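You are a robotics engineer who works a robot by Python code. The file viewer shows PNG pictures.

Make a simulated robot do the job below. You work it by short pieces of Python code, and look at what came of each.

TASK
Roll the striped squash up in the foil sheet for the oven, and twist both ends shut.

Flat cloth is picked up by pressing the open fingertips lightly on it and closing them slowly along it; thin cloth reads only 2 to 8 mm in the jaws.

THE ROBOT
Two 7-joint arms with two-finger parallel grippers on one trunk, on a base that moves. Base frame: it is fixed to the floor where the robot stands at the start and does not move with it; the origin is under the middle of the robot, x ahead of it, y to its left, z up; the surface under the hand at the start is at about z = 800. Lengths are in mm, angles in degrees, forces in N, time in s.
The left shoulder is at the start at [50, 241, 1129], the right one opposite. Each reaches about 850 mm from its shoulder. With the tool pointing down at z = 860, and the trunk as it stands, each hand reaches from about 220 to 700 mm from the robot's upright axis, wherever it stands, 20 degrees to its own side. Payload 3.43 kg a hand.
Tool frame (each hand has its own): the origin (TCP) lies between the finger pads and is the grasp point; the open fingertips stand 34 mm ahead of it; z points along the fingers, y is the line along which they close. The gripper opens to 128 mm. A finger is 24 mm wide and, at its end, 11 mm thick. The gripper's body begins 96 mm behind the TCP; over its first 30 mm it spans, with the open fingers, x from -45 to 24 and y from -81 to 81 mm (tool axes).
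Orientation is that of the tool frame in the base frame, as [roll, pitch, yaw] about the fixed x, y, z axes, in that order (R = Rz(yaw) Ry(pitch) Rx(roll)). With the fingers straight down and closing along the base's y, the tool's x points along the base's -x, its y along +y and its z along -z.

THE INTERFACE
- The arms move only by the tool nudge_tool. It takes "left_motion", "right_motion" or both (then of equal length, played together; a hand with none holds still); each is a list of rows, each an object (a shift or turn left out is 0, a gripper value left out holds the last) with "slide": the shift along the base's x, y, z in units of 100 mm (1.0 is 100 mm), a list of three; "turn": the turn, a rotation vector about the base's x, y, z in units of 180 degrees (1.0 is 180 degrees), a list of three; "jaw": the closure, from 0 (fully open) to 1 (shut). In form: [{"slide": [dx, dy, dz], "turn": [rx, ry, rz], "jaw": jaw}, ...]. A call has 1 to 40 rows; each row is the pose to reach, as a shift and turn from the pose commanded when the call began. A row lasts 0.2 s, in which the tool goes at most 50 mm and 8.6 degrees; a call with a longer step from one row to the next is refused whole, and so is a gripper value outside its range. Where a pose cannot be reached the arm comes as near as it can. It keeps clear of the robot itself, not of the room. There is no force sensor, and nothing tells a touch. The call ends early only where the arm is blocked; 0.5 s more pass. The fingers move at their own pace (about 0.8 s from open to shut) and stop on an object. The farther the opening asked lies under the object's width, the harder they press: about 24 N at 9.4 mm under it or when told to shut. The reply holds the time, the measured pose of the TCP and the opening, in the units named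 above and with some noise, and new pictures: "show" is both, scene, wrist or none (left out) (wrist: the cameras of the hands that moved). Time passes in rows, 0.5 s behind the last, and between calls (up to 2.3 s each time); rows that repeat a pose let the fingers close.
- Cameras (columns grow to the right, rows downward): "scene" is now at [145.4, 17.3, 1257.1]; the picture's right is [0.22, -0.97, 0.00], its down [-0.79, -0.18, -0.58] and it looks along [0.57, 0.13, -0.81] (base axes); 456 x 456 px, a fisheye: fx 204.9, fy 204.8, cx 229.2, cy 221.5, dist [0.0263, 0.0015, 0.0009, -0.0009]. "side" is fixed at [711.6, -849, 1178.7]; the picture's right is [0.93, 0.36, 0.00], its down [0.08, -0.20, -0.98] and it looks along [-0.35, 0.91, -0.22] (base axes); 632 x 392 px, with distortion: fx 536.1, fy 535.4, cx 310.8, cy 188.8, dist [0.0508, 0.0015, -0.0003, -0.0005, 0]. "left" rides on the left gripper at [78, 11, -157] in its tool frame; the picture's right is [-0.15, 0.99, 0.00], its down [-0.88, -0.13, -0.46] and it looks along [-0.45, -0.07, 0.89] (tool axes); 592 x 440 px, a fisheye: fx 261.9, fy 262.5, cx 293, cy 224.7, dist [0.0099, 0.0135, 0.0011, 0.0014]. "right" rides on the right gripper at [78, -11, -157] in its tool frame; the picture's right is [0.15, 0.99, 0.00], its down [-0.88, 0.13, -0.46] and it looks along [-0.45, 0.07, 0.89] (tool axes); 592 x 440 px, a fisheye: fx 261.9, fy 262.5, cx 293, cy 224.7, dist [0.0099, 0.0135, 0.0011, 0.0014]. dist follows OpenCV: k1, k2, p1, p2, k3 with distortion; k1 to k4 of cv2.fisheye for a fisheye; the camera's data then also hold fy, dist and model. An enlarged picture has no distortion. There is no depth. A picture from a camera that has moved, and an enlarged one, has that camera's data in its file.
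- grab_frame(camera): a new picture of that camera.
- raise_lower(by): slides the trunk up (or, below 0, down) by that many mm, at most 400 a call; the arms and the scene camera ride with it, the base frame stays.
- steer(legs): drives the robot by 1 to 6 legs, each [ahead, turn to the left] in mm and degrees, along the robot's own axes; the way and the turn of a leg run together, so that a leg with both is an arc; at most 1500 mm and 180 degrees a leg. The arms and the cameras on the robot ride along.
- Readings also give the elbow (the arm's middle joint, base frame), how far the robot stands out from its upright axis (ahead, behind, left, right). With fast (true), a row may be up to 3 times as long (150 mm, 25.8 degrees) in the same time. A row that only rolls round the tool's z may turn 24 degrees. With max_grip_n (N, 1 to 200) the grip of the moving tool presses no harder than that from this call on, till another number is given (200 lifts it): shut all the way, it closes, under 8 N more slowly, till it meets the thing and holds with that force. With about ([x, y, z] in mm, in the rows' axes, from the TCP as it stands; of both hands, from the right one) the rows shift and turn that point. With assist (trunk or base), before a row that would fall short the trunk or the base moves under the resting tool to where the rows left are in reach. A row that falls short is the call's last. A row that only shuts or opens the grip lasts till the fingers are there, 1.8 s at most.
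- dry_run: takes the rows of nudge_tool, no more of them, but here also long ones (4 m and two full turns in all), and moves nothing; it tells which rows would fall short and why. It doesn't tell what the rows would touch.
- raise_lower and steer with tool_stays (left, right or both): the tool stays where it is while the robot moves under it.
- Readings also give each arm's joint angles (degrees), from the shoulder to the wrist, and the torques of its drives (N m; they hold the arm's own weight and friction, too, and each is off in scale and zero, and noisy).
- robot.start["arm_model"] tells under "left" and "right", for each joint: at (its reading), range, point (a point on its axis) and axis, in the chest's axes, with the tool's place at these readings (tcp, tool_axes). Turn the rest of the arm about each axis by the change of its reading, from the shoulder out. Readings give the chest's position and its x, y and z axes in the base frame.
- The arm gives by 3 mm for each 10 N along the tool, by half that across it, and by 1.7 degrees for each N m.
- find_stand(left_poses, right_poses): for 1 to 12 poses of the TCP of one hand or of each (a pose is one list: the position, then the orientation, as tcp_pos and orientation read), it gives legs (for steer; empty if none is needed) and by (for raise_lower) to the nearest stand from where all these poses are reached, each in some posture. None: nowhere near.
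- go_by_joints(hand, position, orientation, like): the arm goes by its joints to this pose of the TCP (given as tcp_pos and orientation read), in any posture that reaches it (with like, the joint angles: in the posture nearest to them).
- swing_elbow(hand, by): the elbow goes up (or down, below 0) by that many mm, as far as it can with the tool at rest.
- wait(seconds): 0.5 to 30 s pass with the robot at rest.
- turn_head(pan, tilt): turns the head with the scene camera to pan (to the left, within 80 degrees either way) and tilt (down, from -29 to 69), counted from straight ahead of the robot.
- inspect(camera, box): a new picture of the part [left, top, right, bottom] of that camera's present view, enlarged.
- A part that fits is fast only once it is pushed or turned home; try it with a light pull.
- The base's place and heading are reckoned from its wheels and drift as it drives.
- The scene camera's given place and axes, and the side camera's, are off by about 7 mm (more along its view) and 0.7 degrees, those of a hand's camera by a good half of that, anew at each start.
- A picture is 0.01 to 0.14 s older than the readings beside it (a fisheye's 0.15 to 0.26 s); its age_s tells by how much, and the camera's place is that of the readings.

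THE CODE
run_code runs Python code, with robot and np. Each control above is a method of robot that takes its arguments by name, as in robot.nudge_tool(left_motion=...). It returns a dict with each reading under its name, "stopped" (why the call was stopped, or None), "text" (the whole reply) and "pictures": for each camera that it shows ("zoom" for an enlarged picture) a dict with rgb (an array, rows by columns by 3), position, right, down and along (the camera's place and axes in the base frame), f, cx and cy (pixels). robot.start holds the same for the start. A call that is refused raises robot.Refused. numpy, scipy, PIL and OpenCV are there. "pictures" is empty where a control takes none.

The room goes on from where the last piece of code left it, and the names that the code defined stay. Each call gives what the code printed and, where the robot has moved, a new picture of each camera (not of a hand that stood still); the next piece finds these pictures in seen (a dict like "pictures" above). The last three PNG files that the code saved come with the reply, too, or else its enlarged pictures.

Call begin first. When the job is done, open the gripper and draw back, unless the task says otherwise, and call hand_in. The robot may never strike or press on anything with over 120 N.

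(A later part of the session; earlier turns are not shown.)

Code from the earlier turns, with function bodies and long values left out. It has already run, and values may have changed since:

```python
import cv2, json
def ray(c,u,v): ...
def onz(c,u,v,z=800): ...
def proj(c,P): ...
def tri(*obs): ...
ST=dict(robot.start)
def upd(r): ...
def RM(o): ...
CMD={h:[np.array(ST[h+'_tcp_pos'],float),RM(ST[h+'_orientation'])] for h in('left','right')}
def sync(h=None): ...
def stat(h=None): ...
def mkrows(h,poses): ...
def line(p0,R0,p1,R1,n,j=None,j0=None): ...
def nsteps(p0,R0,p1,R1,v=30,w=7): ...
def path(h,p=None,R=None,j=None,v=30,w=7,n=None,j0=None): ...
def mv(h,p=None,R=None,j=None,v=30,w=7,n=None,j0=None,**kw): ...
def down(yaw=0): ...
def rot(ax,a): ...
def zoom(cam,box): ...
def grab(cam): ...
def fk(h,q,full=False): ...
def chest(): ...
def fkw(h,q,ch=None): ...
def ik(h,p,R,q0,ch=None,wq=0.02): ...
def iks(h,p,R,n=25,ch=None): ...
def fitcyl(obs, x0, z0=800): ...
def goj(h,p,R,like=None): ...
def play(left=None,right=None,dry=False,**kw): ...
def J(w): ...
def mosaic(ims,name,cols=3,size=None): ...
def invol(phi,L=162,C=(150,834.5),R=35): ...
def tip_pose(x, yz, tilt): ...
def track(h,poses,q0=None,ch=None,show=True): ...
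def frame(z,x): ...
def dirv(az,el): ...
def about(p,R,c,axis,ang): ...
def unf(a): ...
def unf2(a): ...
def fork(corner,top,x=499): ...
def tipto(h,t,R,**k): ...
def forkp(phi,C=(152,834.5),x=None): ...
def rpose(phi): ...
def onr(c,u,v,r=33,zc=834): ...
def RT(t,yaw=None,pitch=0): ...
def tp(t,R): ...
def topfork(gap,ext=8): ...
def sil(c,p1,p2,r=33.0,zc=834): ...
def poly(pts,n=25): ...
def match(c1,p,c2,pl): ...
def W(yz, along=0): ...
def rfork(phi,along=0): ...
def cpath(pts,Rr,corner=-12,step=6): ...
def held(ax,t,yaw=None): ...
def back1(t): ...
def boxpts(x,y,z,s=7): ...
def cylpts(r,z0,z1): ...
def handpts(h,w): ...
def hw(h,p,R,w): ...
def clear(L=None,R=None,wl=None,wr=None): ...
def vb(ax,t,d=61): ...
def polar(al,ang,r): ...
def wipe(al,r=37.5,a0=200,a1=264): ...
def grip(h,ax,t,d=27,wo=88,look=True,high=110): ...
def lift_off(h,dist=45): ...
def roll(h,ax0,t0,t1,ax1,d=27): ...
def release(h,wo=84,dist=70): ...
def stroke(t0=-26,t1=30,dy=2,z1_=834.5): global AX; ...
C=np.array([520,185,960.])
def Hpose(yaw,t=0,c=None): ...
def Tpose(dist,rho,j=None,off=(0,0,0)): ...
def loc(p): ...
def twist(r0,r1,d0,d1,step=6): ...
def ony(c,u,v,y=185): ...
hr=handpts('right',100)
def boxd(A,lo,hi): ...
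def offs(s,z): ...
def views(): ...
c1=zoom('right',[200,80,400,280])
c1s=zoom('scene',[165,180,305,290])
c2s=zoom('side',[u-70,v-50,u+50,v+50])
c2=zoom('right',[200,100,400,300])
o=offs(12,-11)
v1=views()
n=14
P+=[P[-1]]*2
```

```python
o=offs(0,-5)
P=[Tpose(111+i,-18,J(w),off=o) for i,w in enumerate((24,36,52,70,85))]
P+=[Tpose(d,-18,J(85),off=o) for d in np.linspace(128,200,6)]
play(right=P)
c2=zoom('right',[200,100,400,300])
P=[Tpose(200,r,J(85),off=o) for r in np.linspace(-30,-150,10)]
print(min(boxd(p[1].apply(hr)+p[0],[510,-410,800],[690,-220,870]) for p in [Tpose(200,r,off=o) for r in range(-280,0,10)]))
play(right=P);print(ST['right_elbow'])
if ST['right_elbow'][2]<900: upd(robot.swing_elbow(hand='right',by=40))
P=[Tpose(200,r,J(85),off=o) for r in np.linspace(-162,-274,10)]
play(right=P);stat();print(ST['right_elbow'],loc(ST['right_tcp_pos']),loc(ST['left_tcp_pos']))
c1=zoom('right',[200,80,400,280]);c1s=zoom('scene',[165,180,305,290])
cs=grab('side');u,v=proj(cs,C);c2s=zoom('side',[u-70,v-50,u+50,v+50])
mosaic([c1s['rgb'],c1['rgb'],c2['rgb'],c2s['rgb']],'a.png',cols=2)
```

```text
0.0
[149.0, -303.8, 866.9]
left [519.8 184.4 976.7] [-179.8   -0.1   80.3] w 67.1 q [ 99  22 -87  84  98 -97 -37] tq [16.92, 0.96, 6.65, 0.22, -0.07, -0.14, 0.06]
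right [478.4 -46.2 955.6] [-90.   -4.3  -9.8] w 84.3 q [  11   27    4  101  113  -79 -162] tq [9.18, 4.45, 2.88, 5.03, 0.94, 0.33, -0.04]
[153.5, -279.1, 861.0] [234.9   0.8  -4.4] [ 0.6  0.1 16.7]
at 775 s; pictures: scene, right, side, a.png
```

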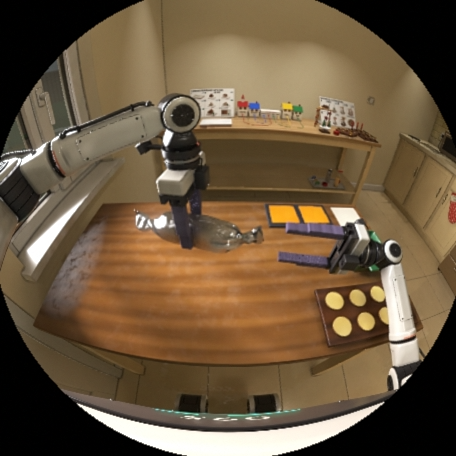

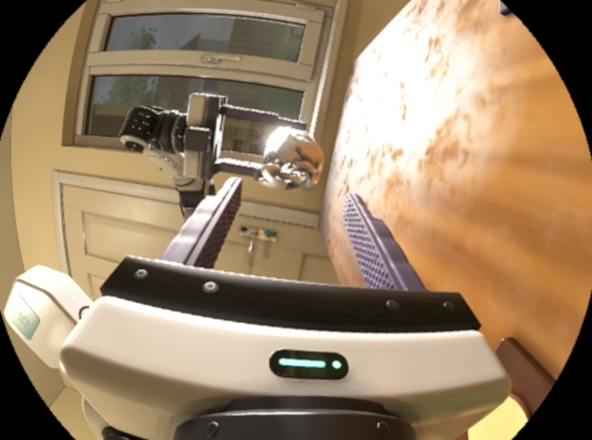

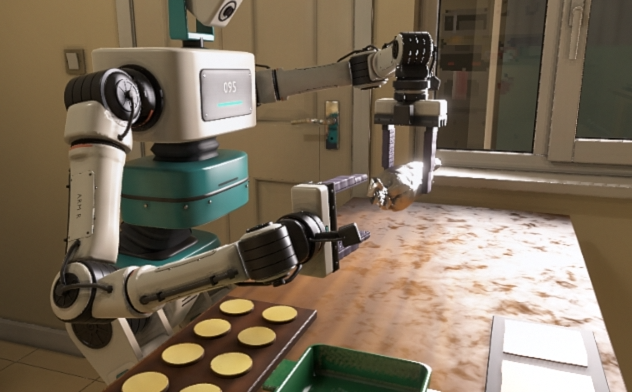

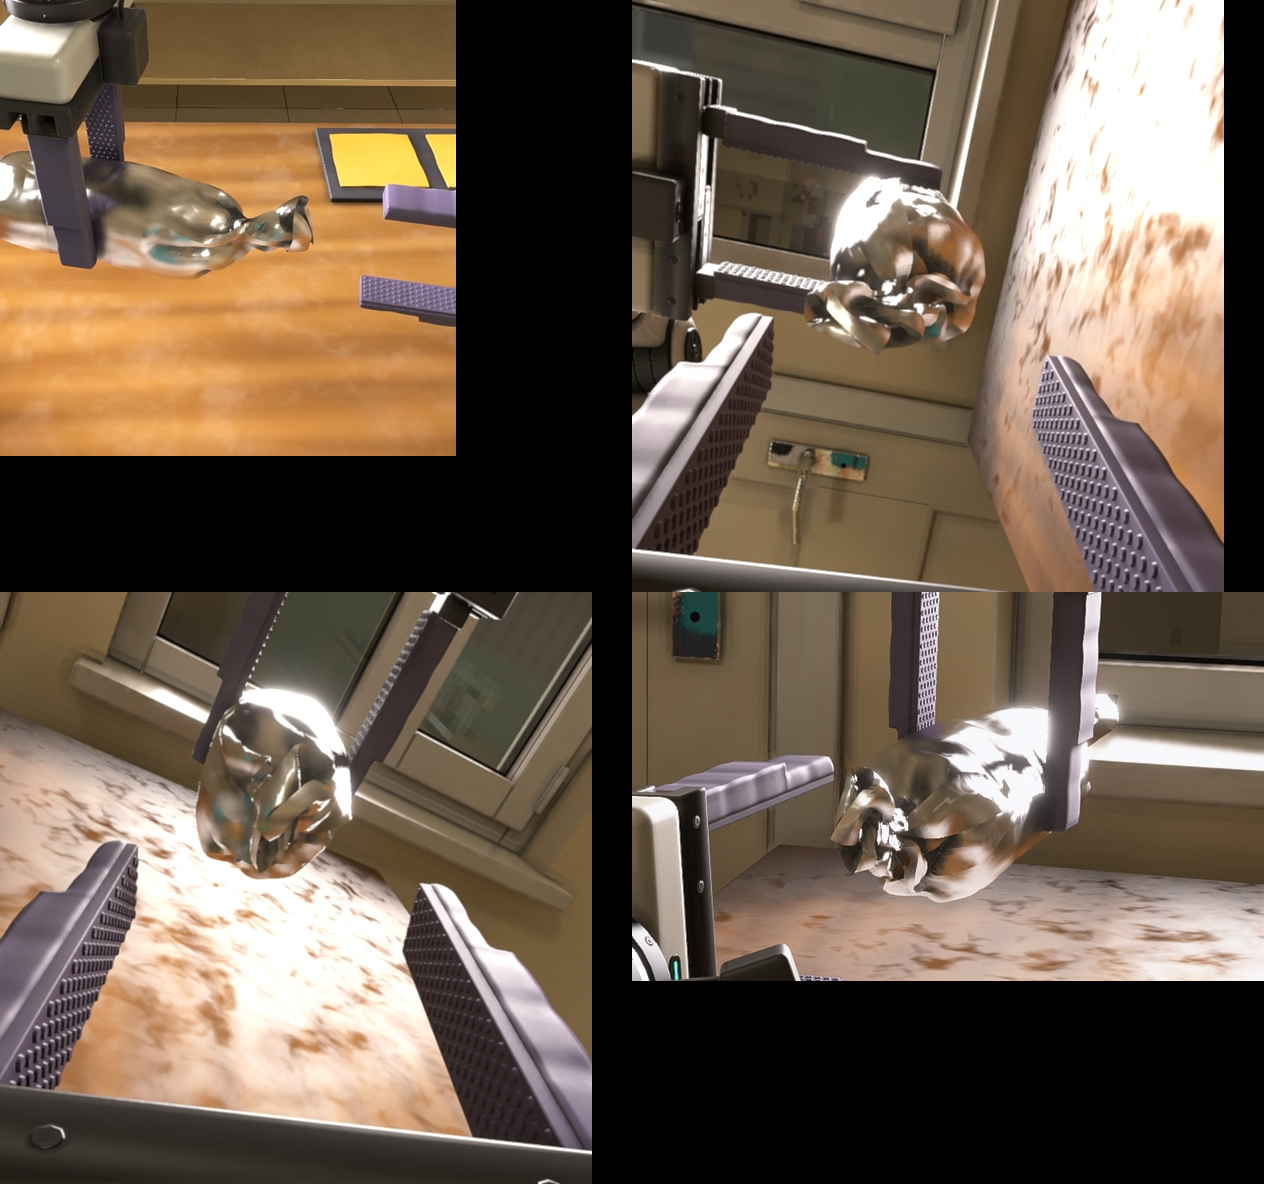

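```python
s0=robot.start['pictures']['side']['rgb'];s1=grab('side')['rgb']
def crop(im,b,k=3): return cv2.resize(im[b[1]:b[3],b[0]:b[2]],None,fx=k,fy=k,interpolation=cv2.INTER_CUBIC)
b=[100,285,450,392]
mosaic([crop(s0,b),crop(s1,b),crop(cv2.addWeighted(s0,.5,s1,.5,0),b)],'a.png',cols=1)
g0=cv2.cvtColor(s0,cv2.COLOR_RGB2GRAY).astype(np.float32);g1=cv2.cvtColor(s1,cv2.COLOR_RGB2GRAY).astype(np.float32)
for nm,bb in dict(dish=[270,338,440,392],tray=[120,296,320,392]).items():
    print(nm,cv2.phaseCorrelate(g0[bb[1]:bb[3],bb[0]:bb[2]].copy(),g1[bb[1]:bb[3],bb[0]:bb[2]].copy()))
cs=grab('side')
for z in (840,850,860,870): print(z,onz(cs,317,346,z),onz(cs,431,364,z))
for r in range(-280,-150,15):
    p=Tpose(200,r,off=o);A=p[1].apply(hr)+p[0];i=np.argmin(np.linalg.norm(np.maximum(0,np.maximum(np.array([510,-410,800])-A,A-np.array([690,-220,870]))),axis=1));print(r,np.round(A[i]))
```

```text
dish ((-0.04692368533129354, 0.0295132704712735), 0.91831035113629)
tray ((-0.3652992489502367, 0.18701227848217172), 0.7484915974736214)
840 [ 500.5 -274.4  840. ] [ 639.2 -264.9  840. ]
850 [ 506.8 -291.3  850. ] [ 641.3 -282.2  850. ]
860 [ 513.  -308.3  860. ] [ 643.5 -299.4  860. ]
870 [ 519.2 -325.3  870. ] [ 645.6 -316.6  870. ]
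-280 [ 491. -210.  878.]
-265 [ 471. -206.  877.]
-250 [ 542. -225.  909.]
-235 [ 524. -241.  887.]
-220 [ 507. -219.  869.]
-205 [ 511. -226.  870.]
-190 [ 500. -217.  859.]
-175 [ 476. -213.  870.]
-160 [ 520. -215.  902.]
at 775 s; pictures: a.png
```

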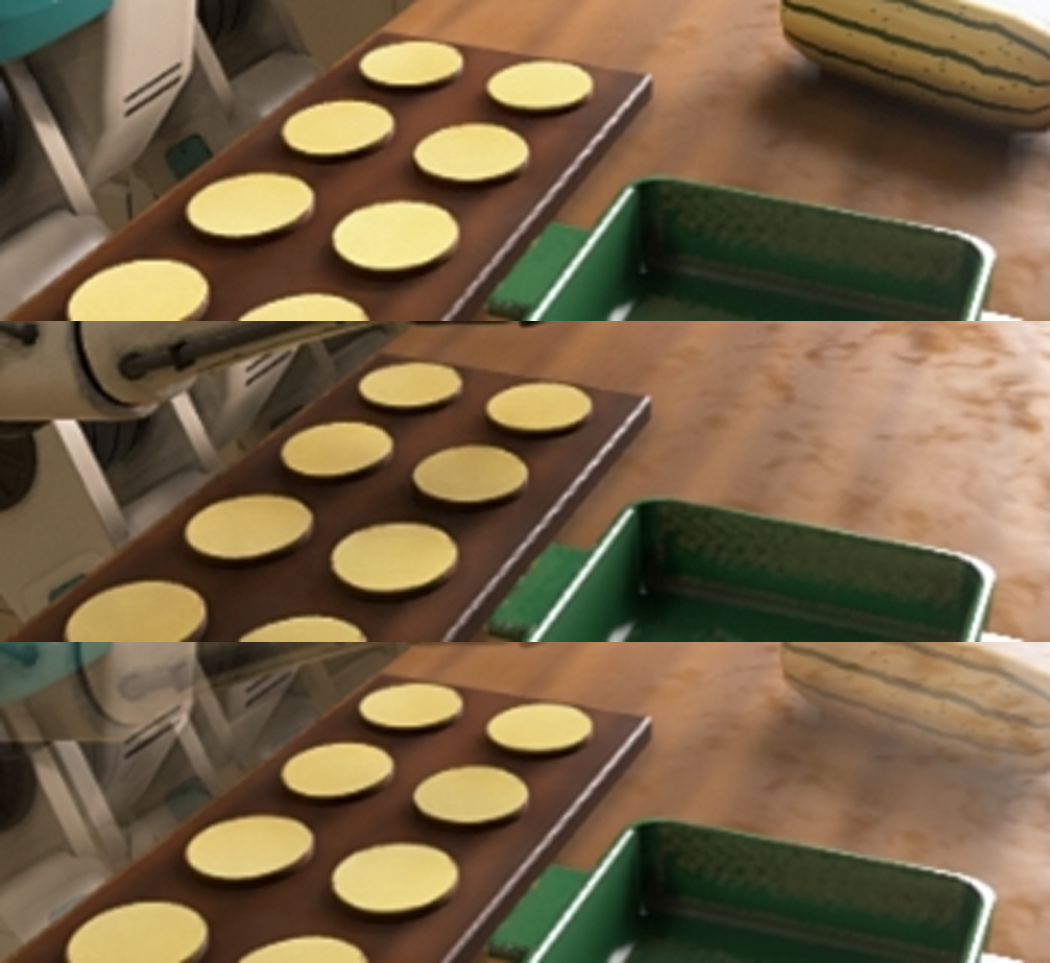

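```python
upd(robot.swing_elbow(hand='right',by=50));print(ST['right_elbow'])
P=[Tpose(d,-274,J(85),off=offs(0,-5+4*f)) for d,f in zip(np.linspace(190,129,7),np.linspace(0,1,7))]
clear(R=P,wr=85)
play(right=P)
v1=views()
P=[];n=12
for i in range(1,n+1):
    f=i/n;P.append(Tpose(129-1*f,-274,J(70-(70-4)*f),off=offs(0,-1+f)))
P+=[Tpose(128,-274,1.0)]*2
play(right=P);stat();print(ST['right_elbow'],loc(ST['right_tcp_pos']),loc(ST['left_tcp_pos']))
mosaic(v1+views(),'a.png',cols=3)
```

```text
[149.2, -344.7, 903.1]
clearance hands 102, lowest L 943.0 R 870.4
left [519.8 184.4 976.8] [-179.8    0.    80.3] w 67.1 q [ 99  22 -87  84  98 -97 -37] tq [16.95, 1.23, 6.51, 0.03, -0.1, -0.25, 0.02]
right [492.3  25.8 959. ] [-90.2  -3.8  -9.8] w 2.1 q [  18   34  -17  103  118  -60 -163] tq [10.1, 3.01, 4.33, 4.66, 0.86, 0.5, -0.11]
[179.0, -304.3, 881.0] [161.6  -0.4  -1. ] [ 0.6  0.1 16.8]
at 794 s; pictures: scene, right, side, a.png
```

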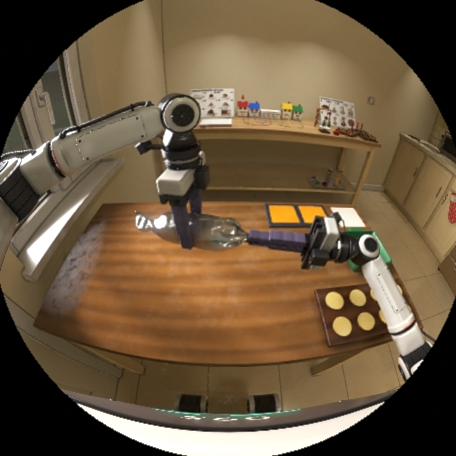

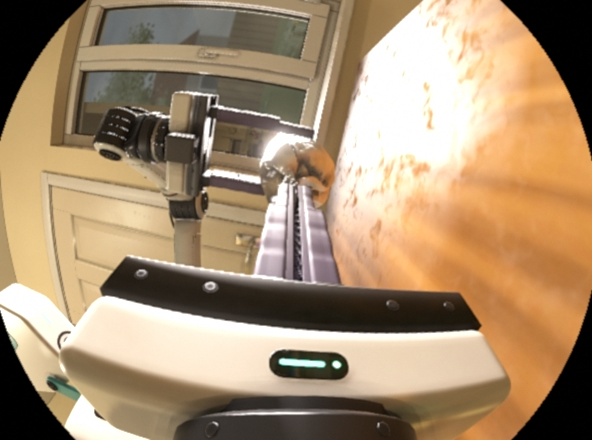

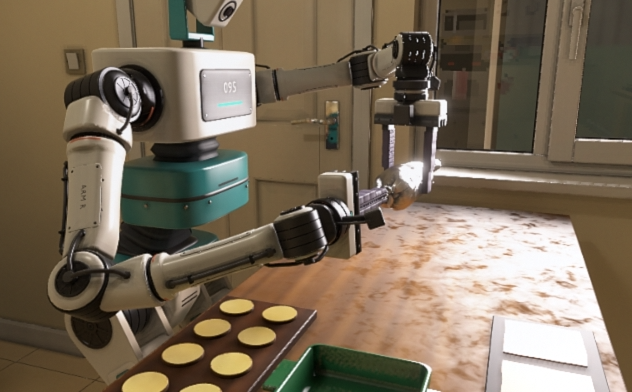

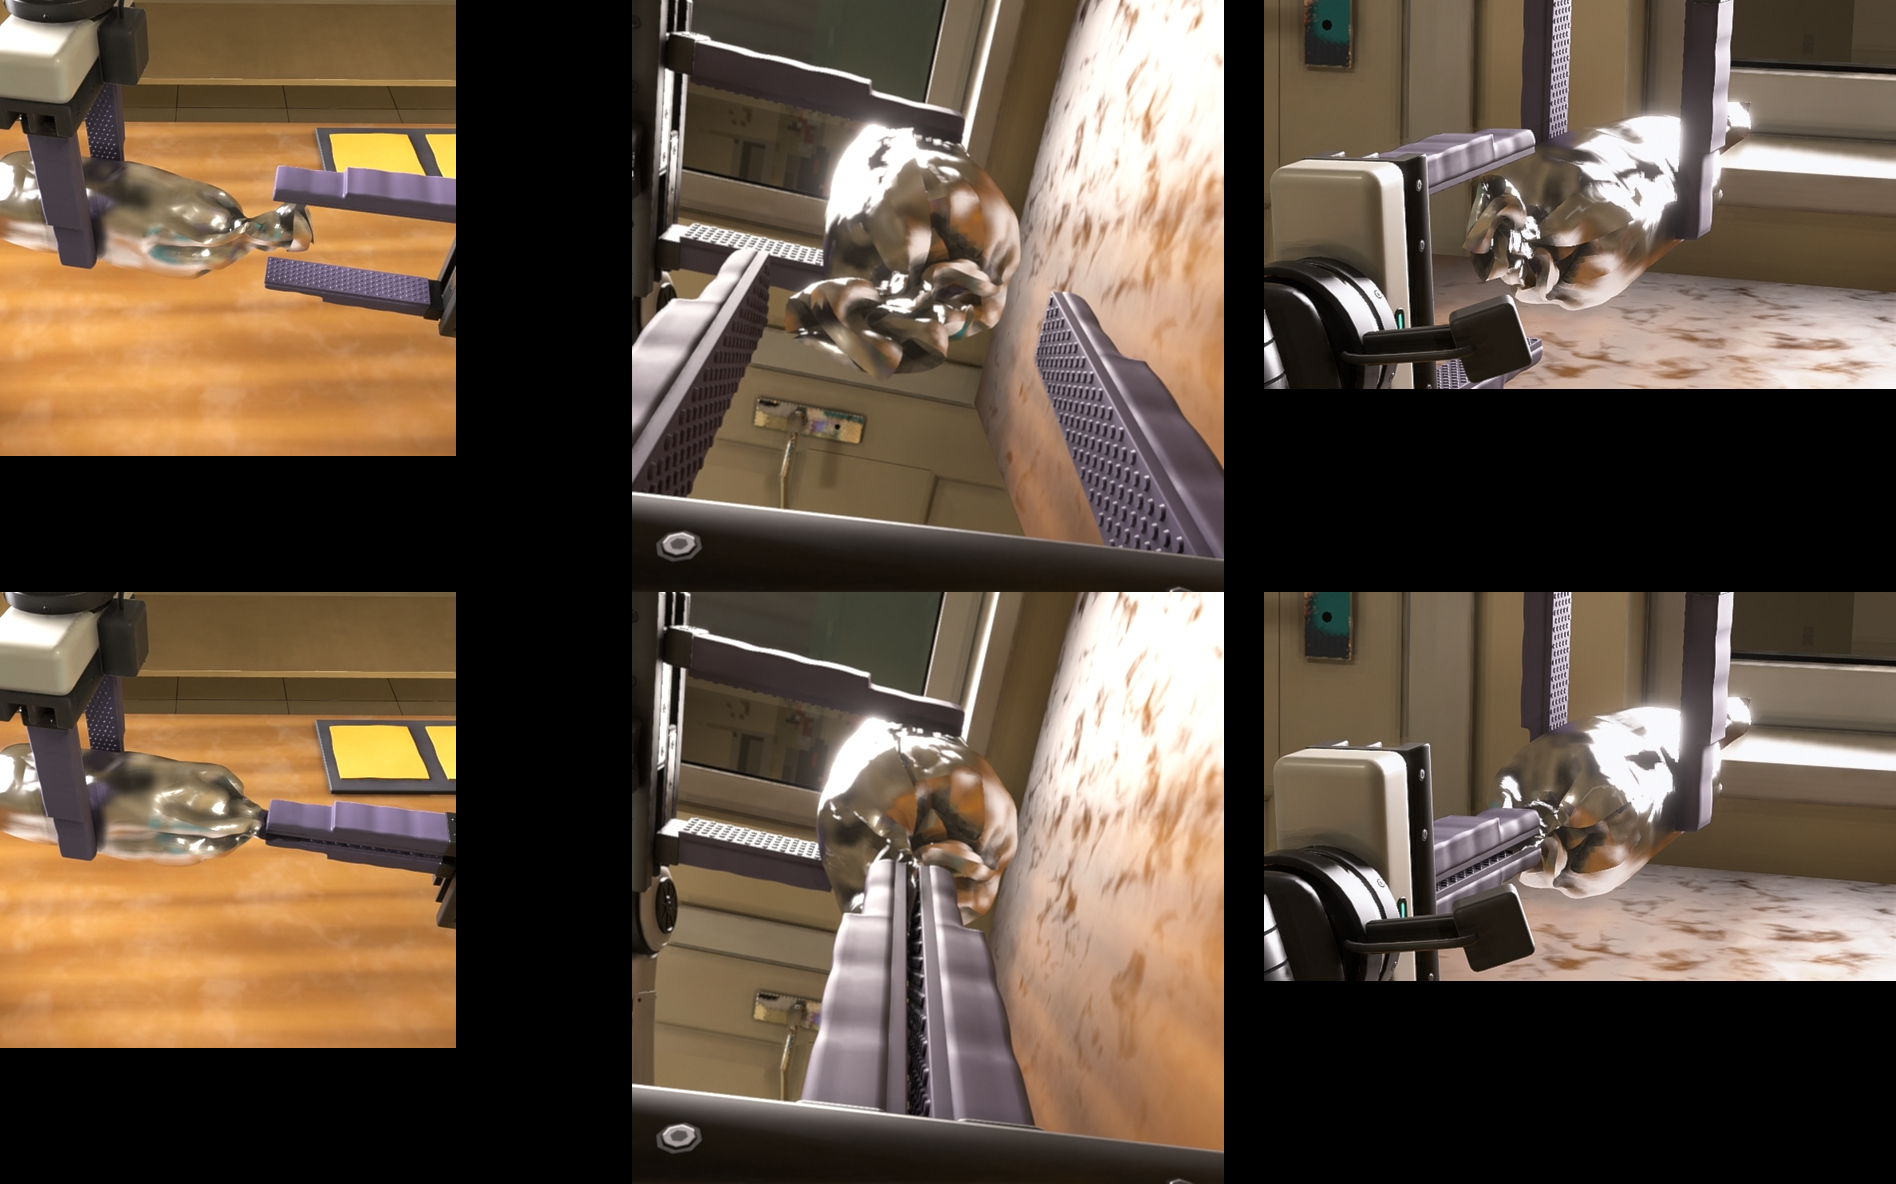

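```python
def tw(r0,r1,d0,d1,step=6):
    n=int(np.ceil(abs(r1-r0)/step));P=[Tpose(d0+(d1-d0)*i/n,r0+(r1-r0)*i/n) for i in range(1,n+1)]
    play(right=P);stat();print(ST['right_elbow'],'T err',loc(ST['right_tcp_pos'])-[d1+34,0,0],'H err',loc(ST['left_tcp_pos'])-[0,0,17])
    return [zoom('scene',[165,180,285,280])['rgb'],zoom('right',[220,100,380,260])['rgb']]
a=tw(-274,-190,128,126);b=tw(-190,-105,126,123)
mosaic([a[0],b[0],a[1],b[1]],'a.png',cols=2)
```

```text
left [519.9 184.4 977. ] [-179.8    0.    80.4] w 67.1 q [ 99  22 -87  84  98 -97 -37] tq [16.9, 0.79, 6.43, 0.27, -0.15, -0.27, 0.0]
right [492.5  28.1 960.1] [-90.5  79.8 -10.6] w 2.0 q [ 24  44 -31 103 132 -49 -88] tq [9.51, 4.1, 5.38, 3.96, 0.86, 0.24, -0.09]
[190.0, -347.7, 922.7] T err [-0.7 -0.2  0.1] H err [ 0.6 -0.   0. ]
left [519.8 184.2 976.8] [-179.8    0.    80.3] w 67.1 q [ 99  22 -87  84  98 -97 -37] tq [17.38, 1.47, 6.41, 0.06, -0.2, -0.39, 0.02]
right [493.2  29.3 959.6] [ 89.8  14.8 170.1] w 2.0 q [ 30  50 -42 102 144 -44 -11] tq [9.57, 4.34, 6.02, 3.61, 0.79, 0.07, -0.08]
[198.8, -368.6, 955.6] T err [ 1.  -0.6 -0.4] H err [ 0.8  0.1 -0.2]
at 800 s; pictures: scene, right, side, a.png
```

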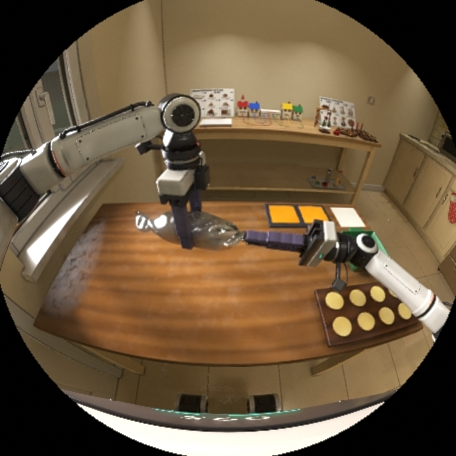

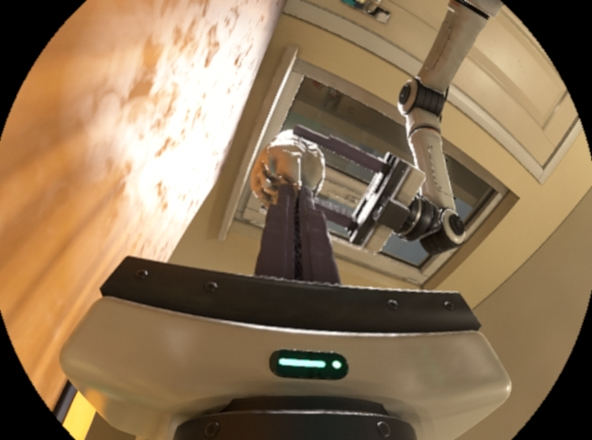

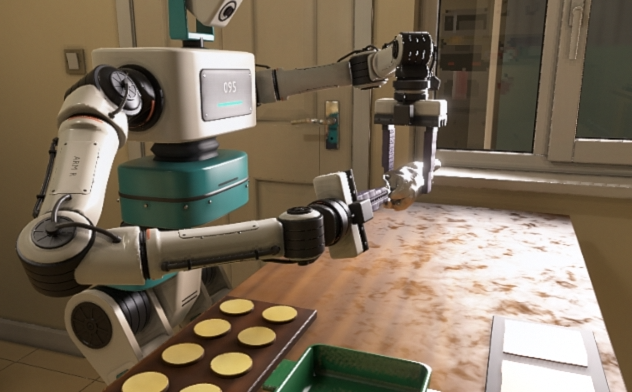

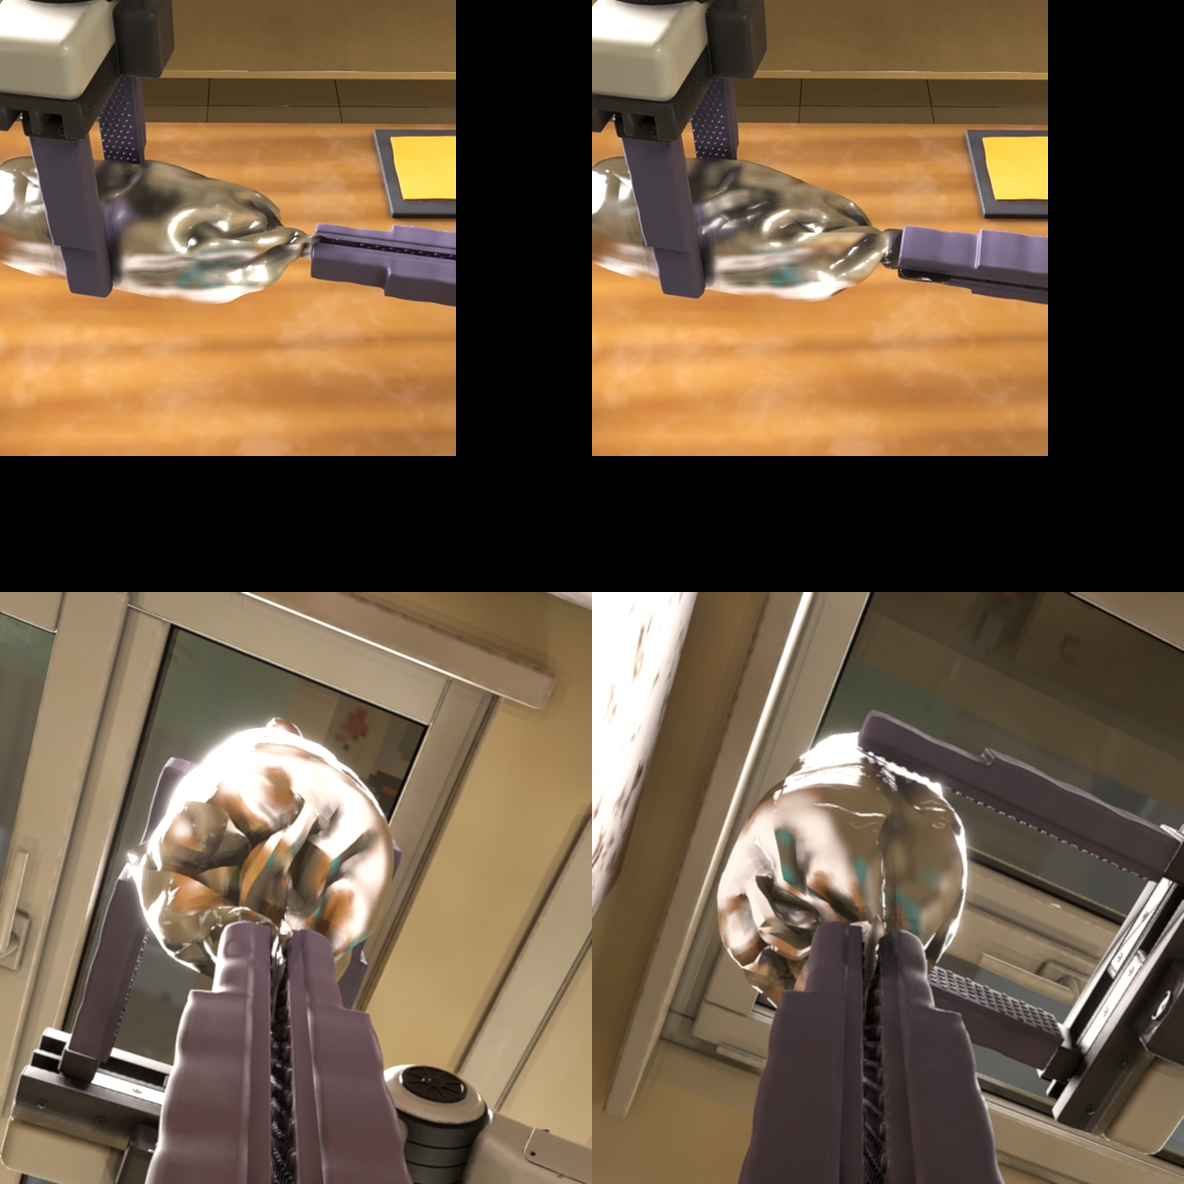

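```python
upd(robot.swing_elbow(hand='right',by=-40));print(ST['right_elbow'])
a=tw(-105,-20,123,119)
if ST['right_joint angles'][4]>140: upd(robot.swing_elbow(hand='right',by=-40))
b=tw(-20,58,119,115)
mosaic([a[0],b[0],a[1],b[1]],'a.png',cols=2)
```

```text
[187.8, -341.7, 921.7]
left [519.8 184.4 976.9] [-179.8    0.    80.3] w 67.1 q [ 99  22 -87  84  98 -97 -37] tq [17.04, 0.94, 6.61, 0.13, -0.18, -0.22, 0.04]
right [492.9  34.1 960.5] [ 89.6 -69.9 170.3] w 2.1 q [ 31  50 -44 103 144 -42  74] tq [10.66, 3.97, 5.5, 3.72, 0.65, 0.08, -0.05]
[200.0, -367.0, 956.4] T err [0.3 0.5 0.5] H err [ 0.6  0.1 -0.1]
left [519.8 184.4 976.7] [-179.8   -0.1   80.3] w 67.1 q [ 99  22 -87  84  98 -97 -37] tq [17.07, 1.21, 6.64, 0.05, -0.13, -0.17, 0.09]
right [493.7  37.1 959.6] [-89.8 -32.1 -10.2] w 2.1 q [ 33  50 -46 103 145 -42 151] tq [9.87, 4.19, 5.93, 3.53, 0.68, -0.05, -0.07]
[205.7, -367.4, 958.7] T err [ 1.2  0.2 -0.4] H err [ 0.6  0.1 -0.3]
at 808 s; pictures: scene, right, side, a.png
```

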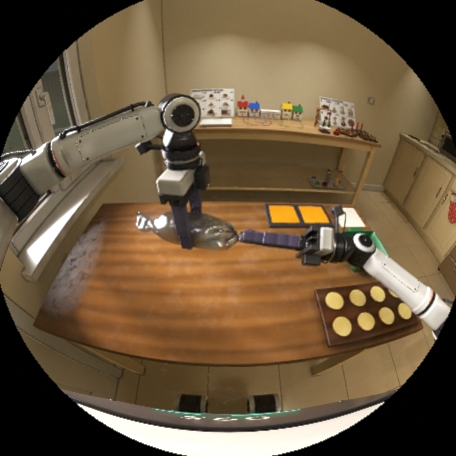

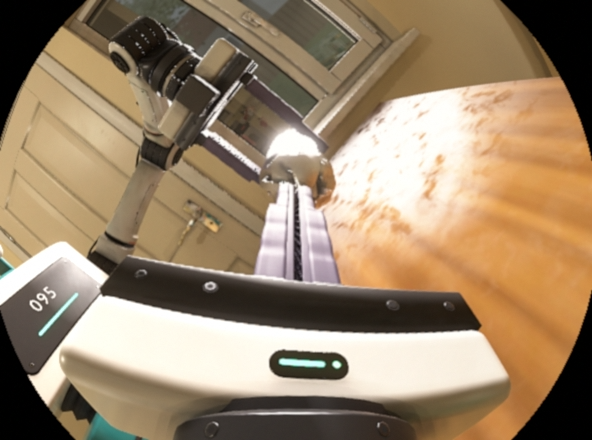

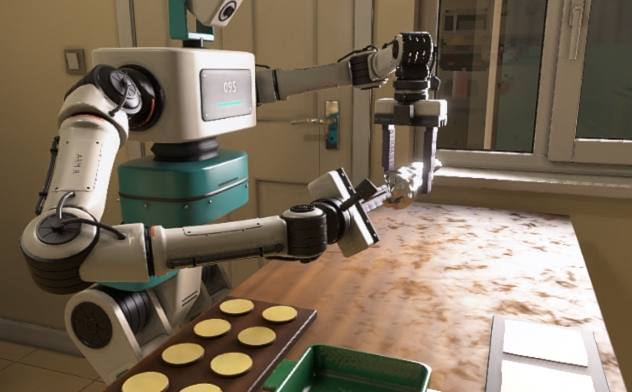

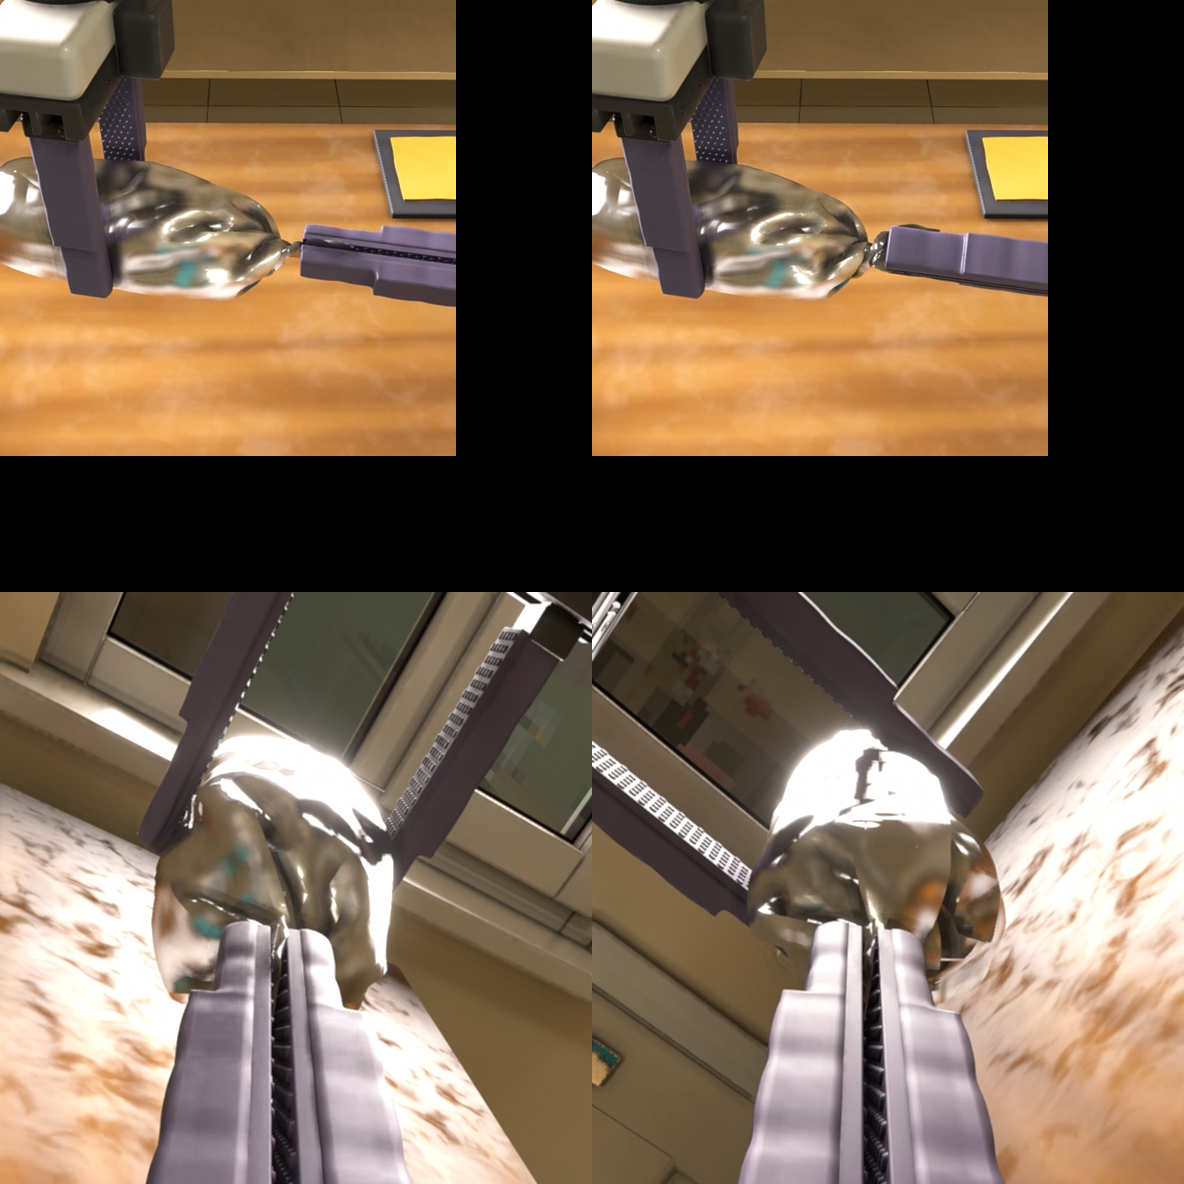

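```python
a=tw(58,72,115,114.5,step=5)
P=[Tpose(114.5,72,J(w)) for w in (7,14,22)]
play(right=P)
b=[zoom('scene',[165,180,285,280])['rgb'],zoom('right',[220,100,380,260])['rgb']]
P=[Tpose(d,72,J(w)) for d,w in zip(np.linspace(120,200,9),(26,30,34,38,42,50,60,70,80))]
play(right=P);stat()
c=[zoom('scene',[165,180,285,280])['rgb'],zoom('right',[220,100,380,260])['rgb']]
mosaic([a[0],b[0],c[0],a[1],b[1],c[1]],'a.png',cols=3)
```

```text
left [519.8 184.4 976.8] [-179.8   -0.1   80.3] w 67.1 q [ 99  22 -87  84  98 -97 -37] tq [17.04, 1.15, 6.59, 0.03, -0.13, -0.16, 0.06]
right [494.2  40.1 961.5] [-90.  -17.8 -10.1] w 2.1 q [ 35  52 -49 103 148 -40 163] tq [11.14, 4.25, 5.61, 4.26, 0.59, 0.09, -0.02]
[210.5, -371.6, 966.3] T err [-1.3  0.2  1.5] H err [ 0.6  0.1 -0.2]
left [519.8 184.5 976.7] [-179.8   -0.1   80.3] w 67.1 q [ 99  22 -87  84  98 -97 -37] tq [17.19, 0.51, 6.66, 0.03, -0.08, -0.17, 0.04]
right [479.  -46.7 958.7] [-90.3 -18.1 -10.1] w 80.3 q [ 27  62 -40 101 156 -51 156] tq [9.89, 5.76, 5.88, 3.25, 0.76, -0.16, -0.1]
at 813 s; pictures: scene, right, side, a.png
```

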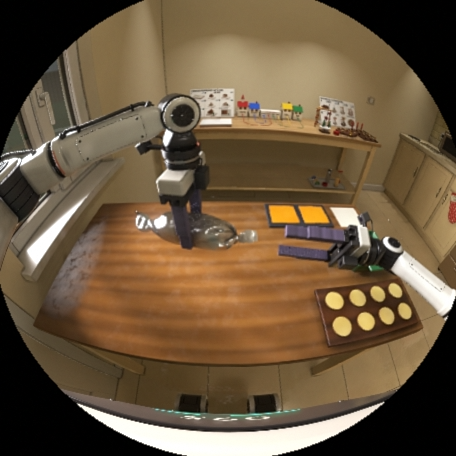

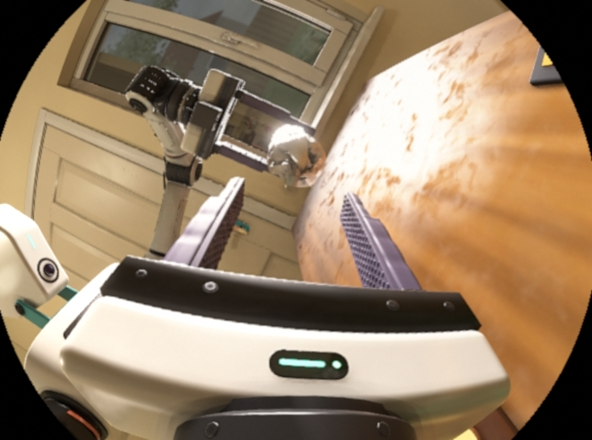

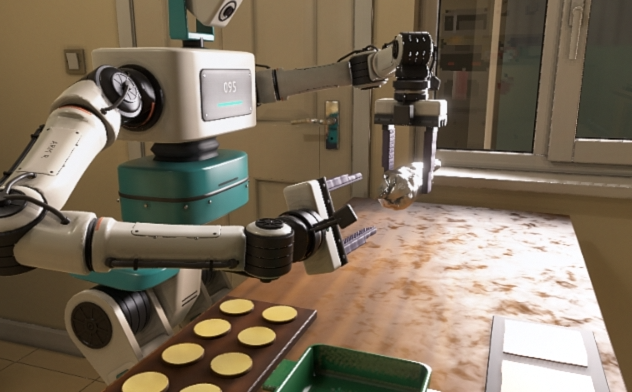

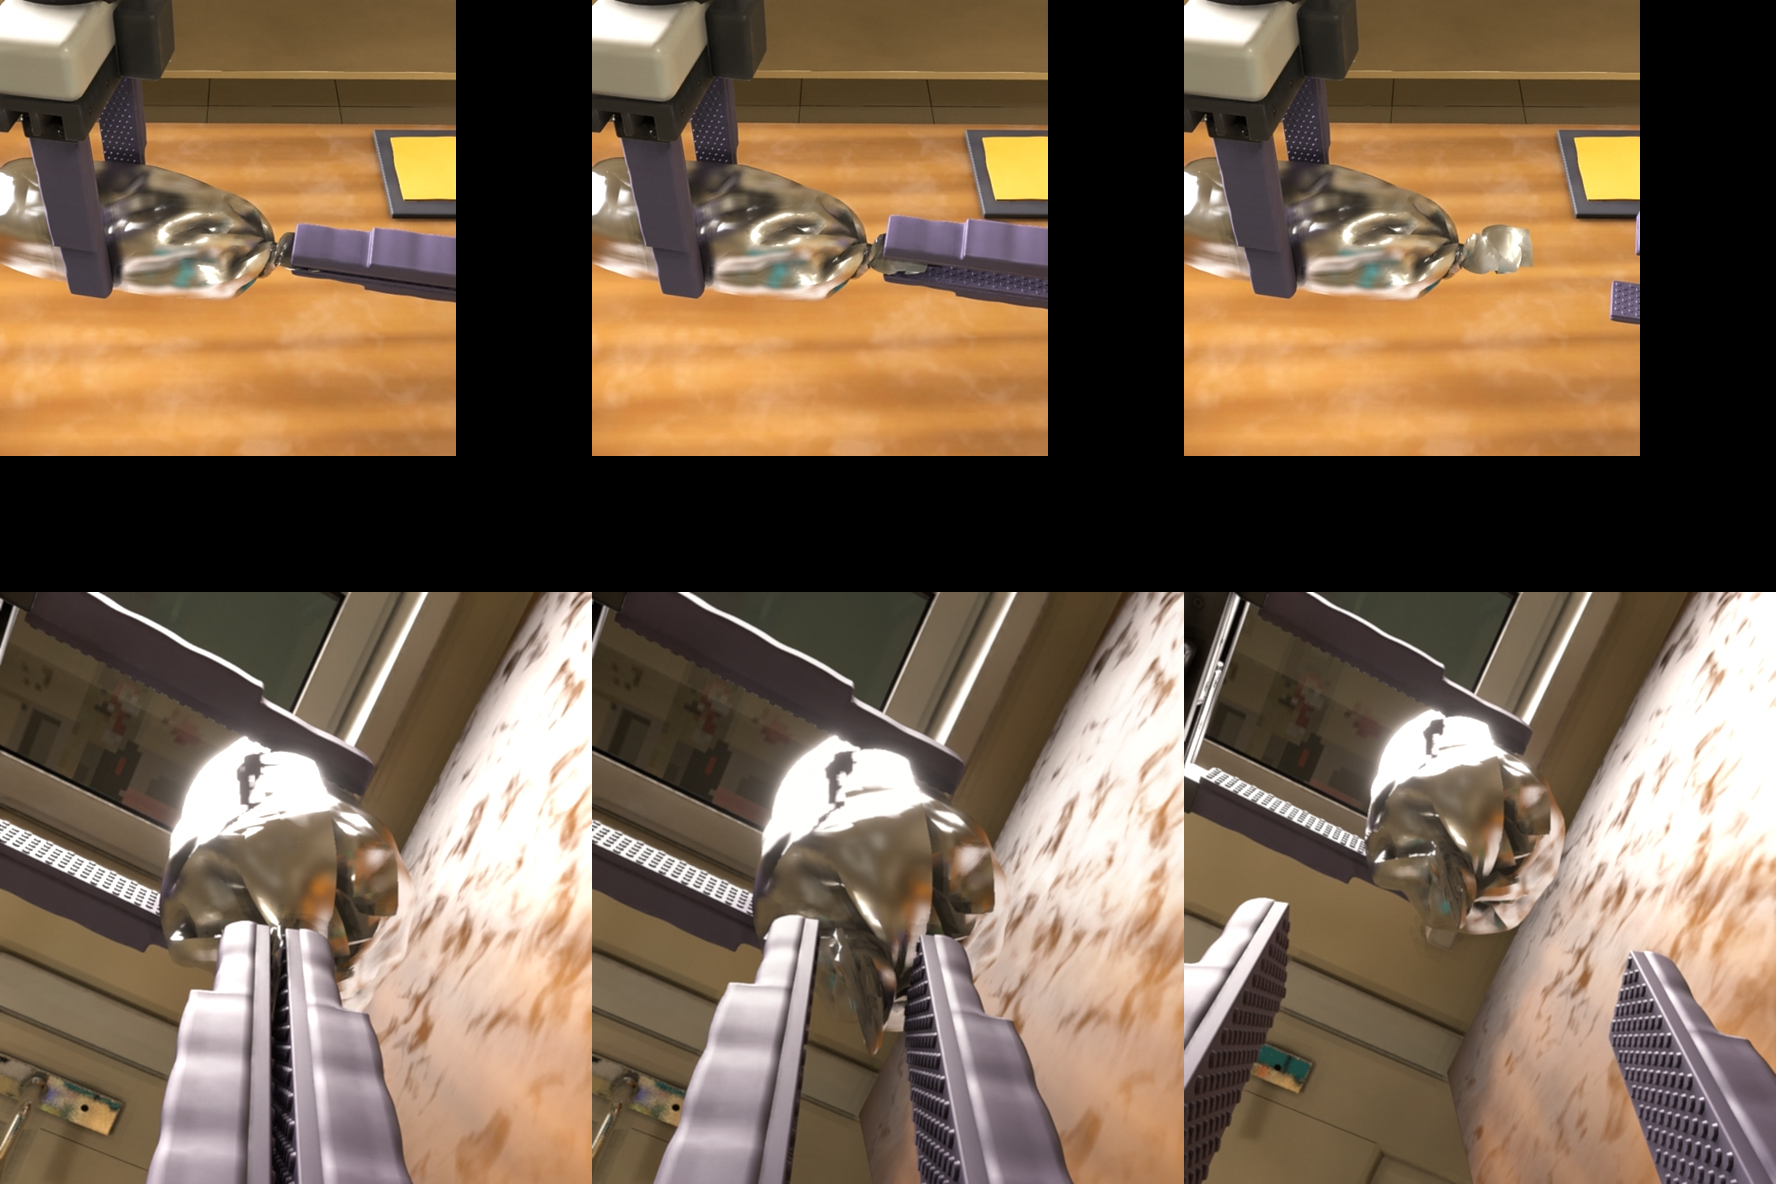

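```python
upd(robot.swing_elbow(hand='right',by=-50))
P=[Tpose(200+i*3,72-8*i,J(80)) for i in range(1,10)]
play(right=P);print(ST['right_elbow'])
PL=[Hpose(y) for y in np.arange(-95,-9,5)]
clear(L=PL)
play(left=PL);stat()
def look(hw=130):
    cr=grab('right');u,v=proj(cr,CMD['left'][0]+17*CMD['left'][1].apply([0,0,1]))
    cs=grab('side');us,vs=proj(cs,CMD['left'][0]+17*CMD['left'][1].apply([0,0,1]))
    cc=grab('scene');uc,vc=proj(cc,CMD['left'][0]+17*CMD['left'][1].apply([0,0,1]))
    return [zoom('right',[u-hw,max(0,v-hw*.7),u+hw,v+hw*.7])['rgb'],zoom('side',[us-90,vs-55,us+90,vs+55])['rgb'],zoom('scene',[uc-75,vc-75,uc+75,vc+75])['rgb']]
mosaic(look(),'a.png',cols=3)
```

```text
[143.1, -352.8, 909.4]
clearance hands 176, lowest L 943.0 R 905.0
left [519.9 184.  976.7] [179.8   0.  169.8] w 67.0 q [102  22 -92  84 101 -94  52] tq [17.35, 0.51, 6.8, -0.49, 0.07, -0.23, -0.01]
right [475.2 -71.9 959.6] [-131.5  -89.8   31.5] w 80.3 q [ 10  44  -6  99 130 -69 103] tq [8.3, 6.37, 4.98, 4.46, 0.93, 0.27, -0.03]
at 821 s; pictures: scene, right, left, side, a.png
```

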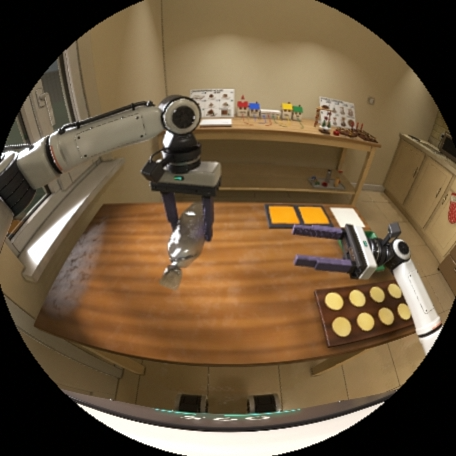

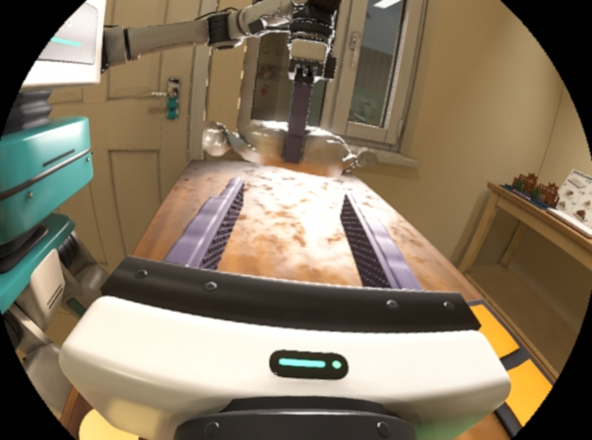

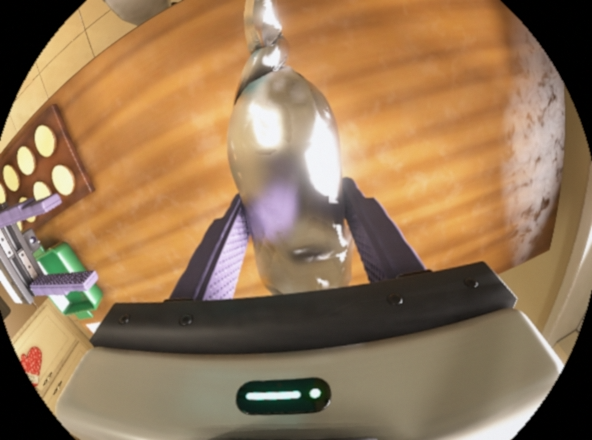

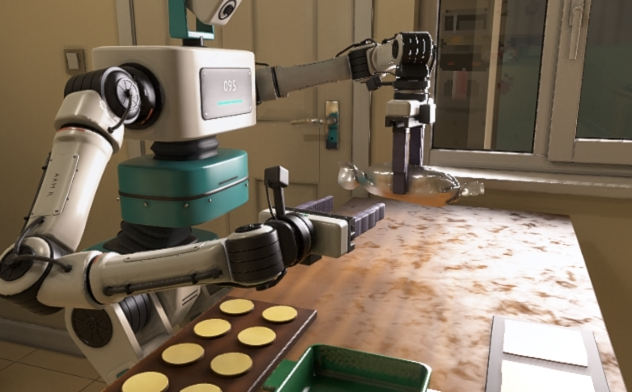

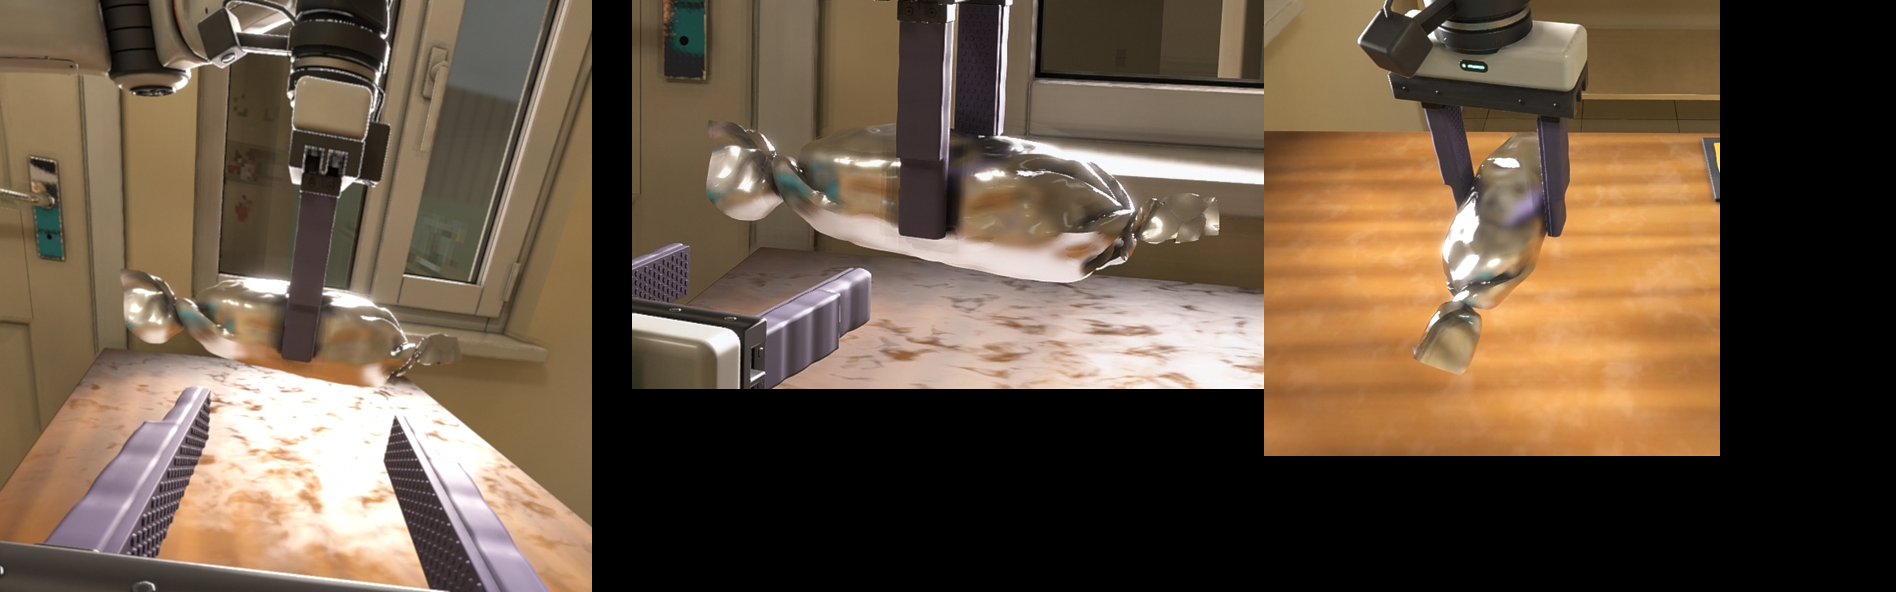

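```python
PL=[Hpose(y) for y in np.arange(-15,-191,-5)]
clear(L=PL)
out=track('left',PL[::7]+[PL[-1]],show=False);print(np.round(out[-1][0]),max(o[1] for o in out))
play(left=PL);stat('left');print(ST['left_elbow'])
v1=look(100)
for t in (35,-35):
    print(t,Hpose(-190,t)[1].apply([0,0,1]))
    o_=track('left',[Hpose(-190,t*f) for f in (.33,.66,1)])
mosaic(v1,'a.png',cols=3)
```

```text
clearance hands 176, lowest L 943.0 R 905.0
[  97.   22.  -85.   85.   96.  -98. -127.] 0.00556868680249431
left [520.1 184.7 976.3] [-179.9    0.3   -9.8] w 67.1 q [  97   21  -84   84   96  -99 -127] tq [17.6, 0.41, 6.86, 0.11, 0.0, -0.17, 0.06]
[371.0, 440.2, 1165.1]
35 [-0.1 -0.6 -0.8]
[520.6 188.4 976.7] [  93   28  -79   86  100  -93 -131] err 0.0 elb [ 356.8  473.  1144.1] wr [ 528.9  234.9 1207.9]
[521.2 191.6 975.6] [  88   34  -75   87  105  -88 -136] err 0.0 elb [ 342.8  500.7 1121.6] wr [ 537.3  282.8 1192.7]
[521.7 194.6 973.9] [  82   38  -70   86  111  -83 -143] err 0.0 elb [ 327.1  522.3 1096.5] wr [ 545.3  327.9 1167.2]
-35 [ 0.1  0.6 -0.8]
[519.4 181.6 976.7] [ 100   14  -89   81   92 -105 -124] err 0.0 elb [ 375.8  401.9 1178.2] wr [ 511.3  135.1 1207.9]
[518.8 178.4 975.6] [ 102    7  -94   77   90 -110 -123] err 0.0 elb [ 379.5  361.3 1186.7] wr [ 502.9   87.3 1192.7]
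[518.3 175.4 973.9] [ 105   -2 -102   72   90 -113 -122] err 0.0 elb [ 376.2  316.5 1199. ] wr [ 494.9   42.1 1167.3]
at 829 s; pictures: scene, right, left, side, a.png
```

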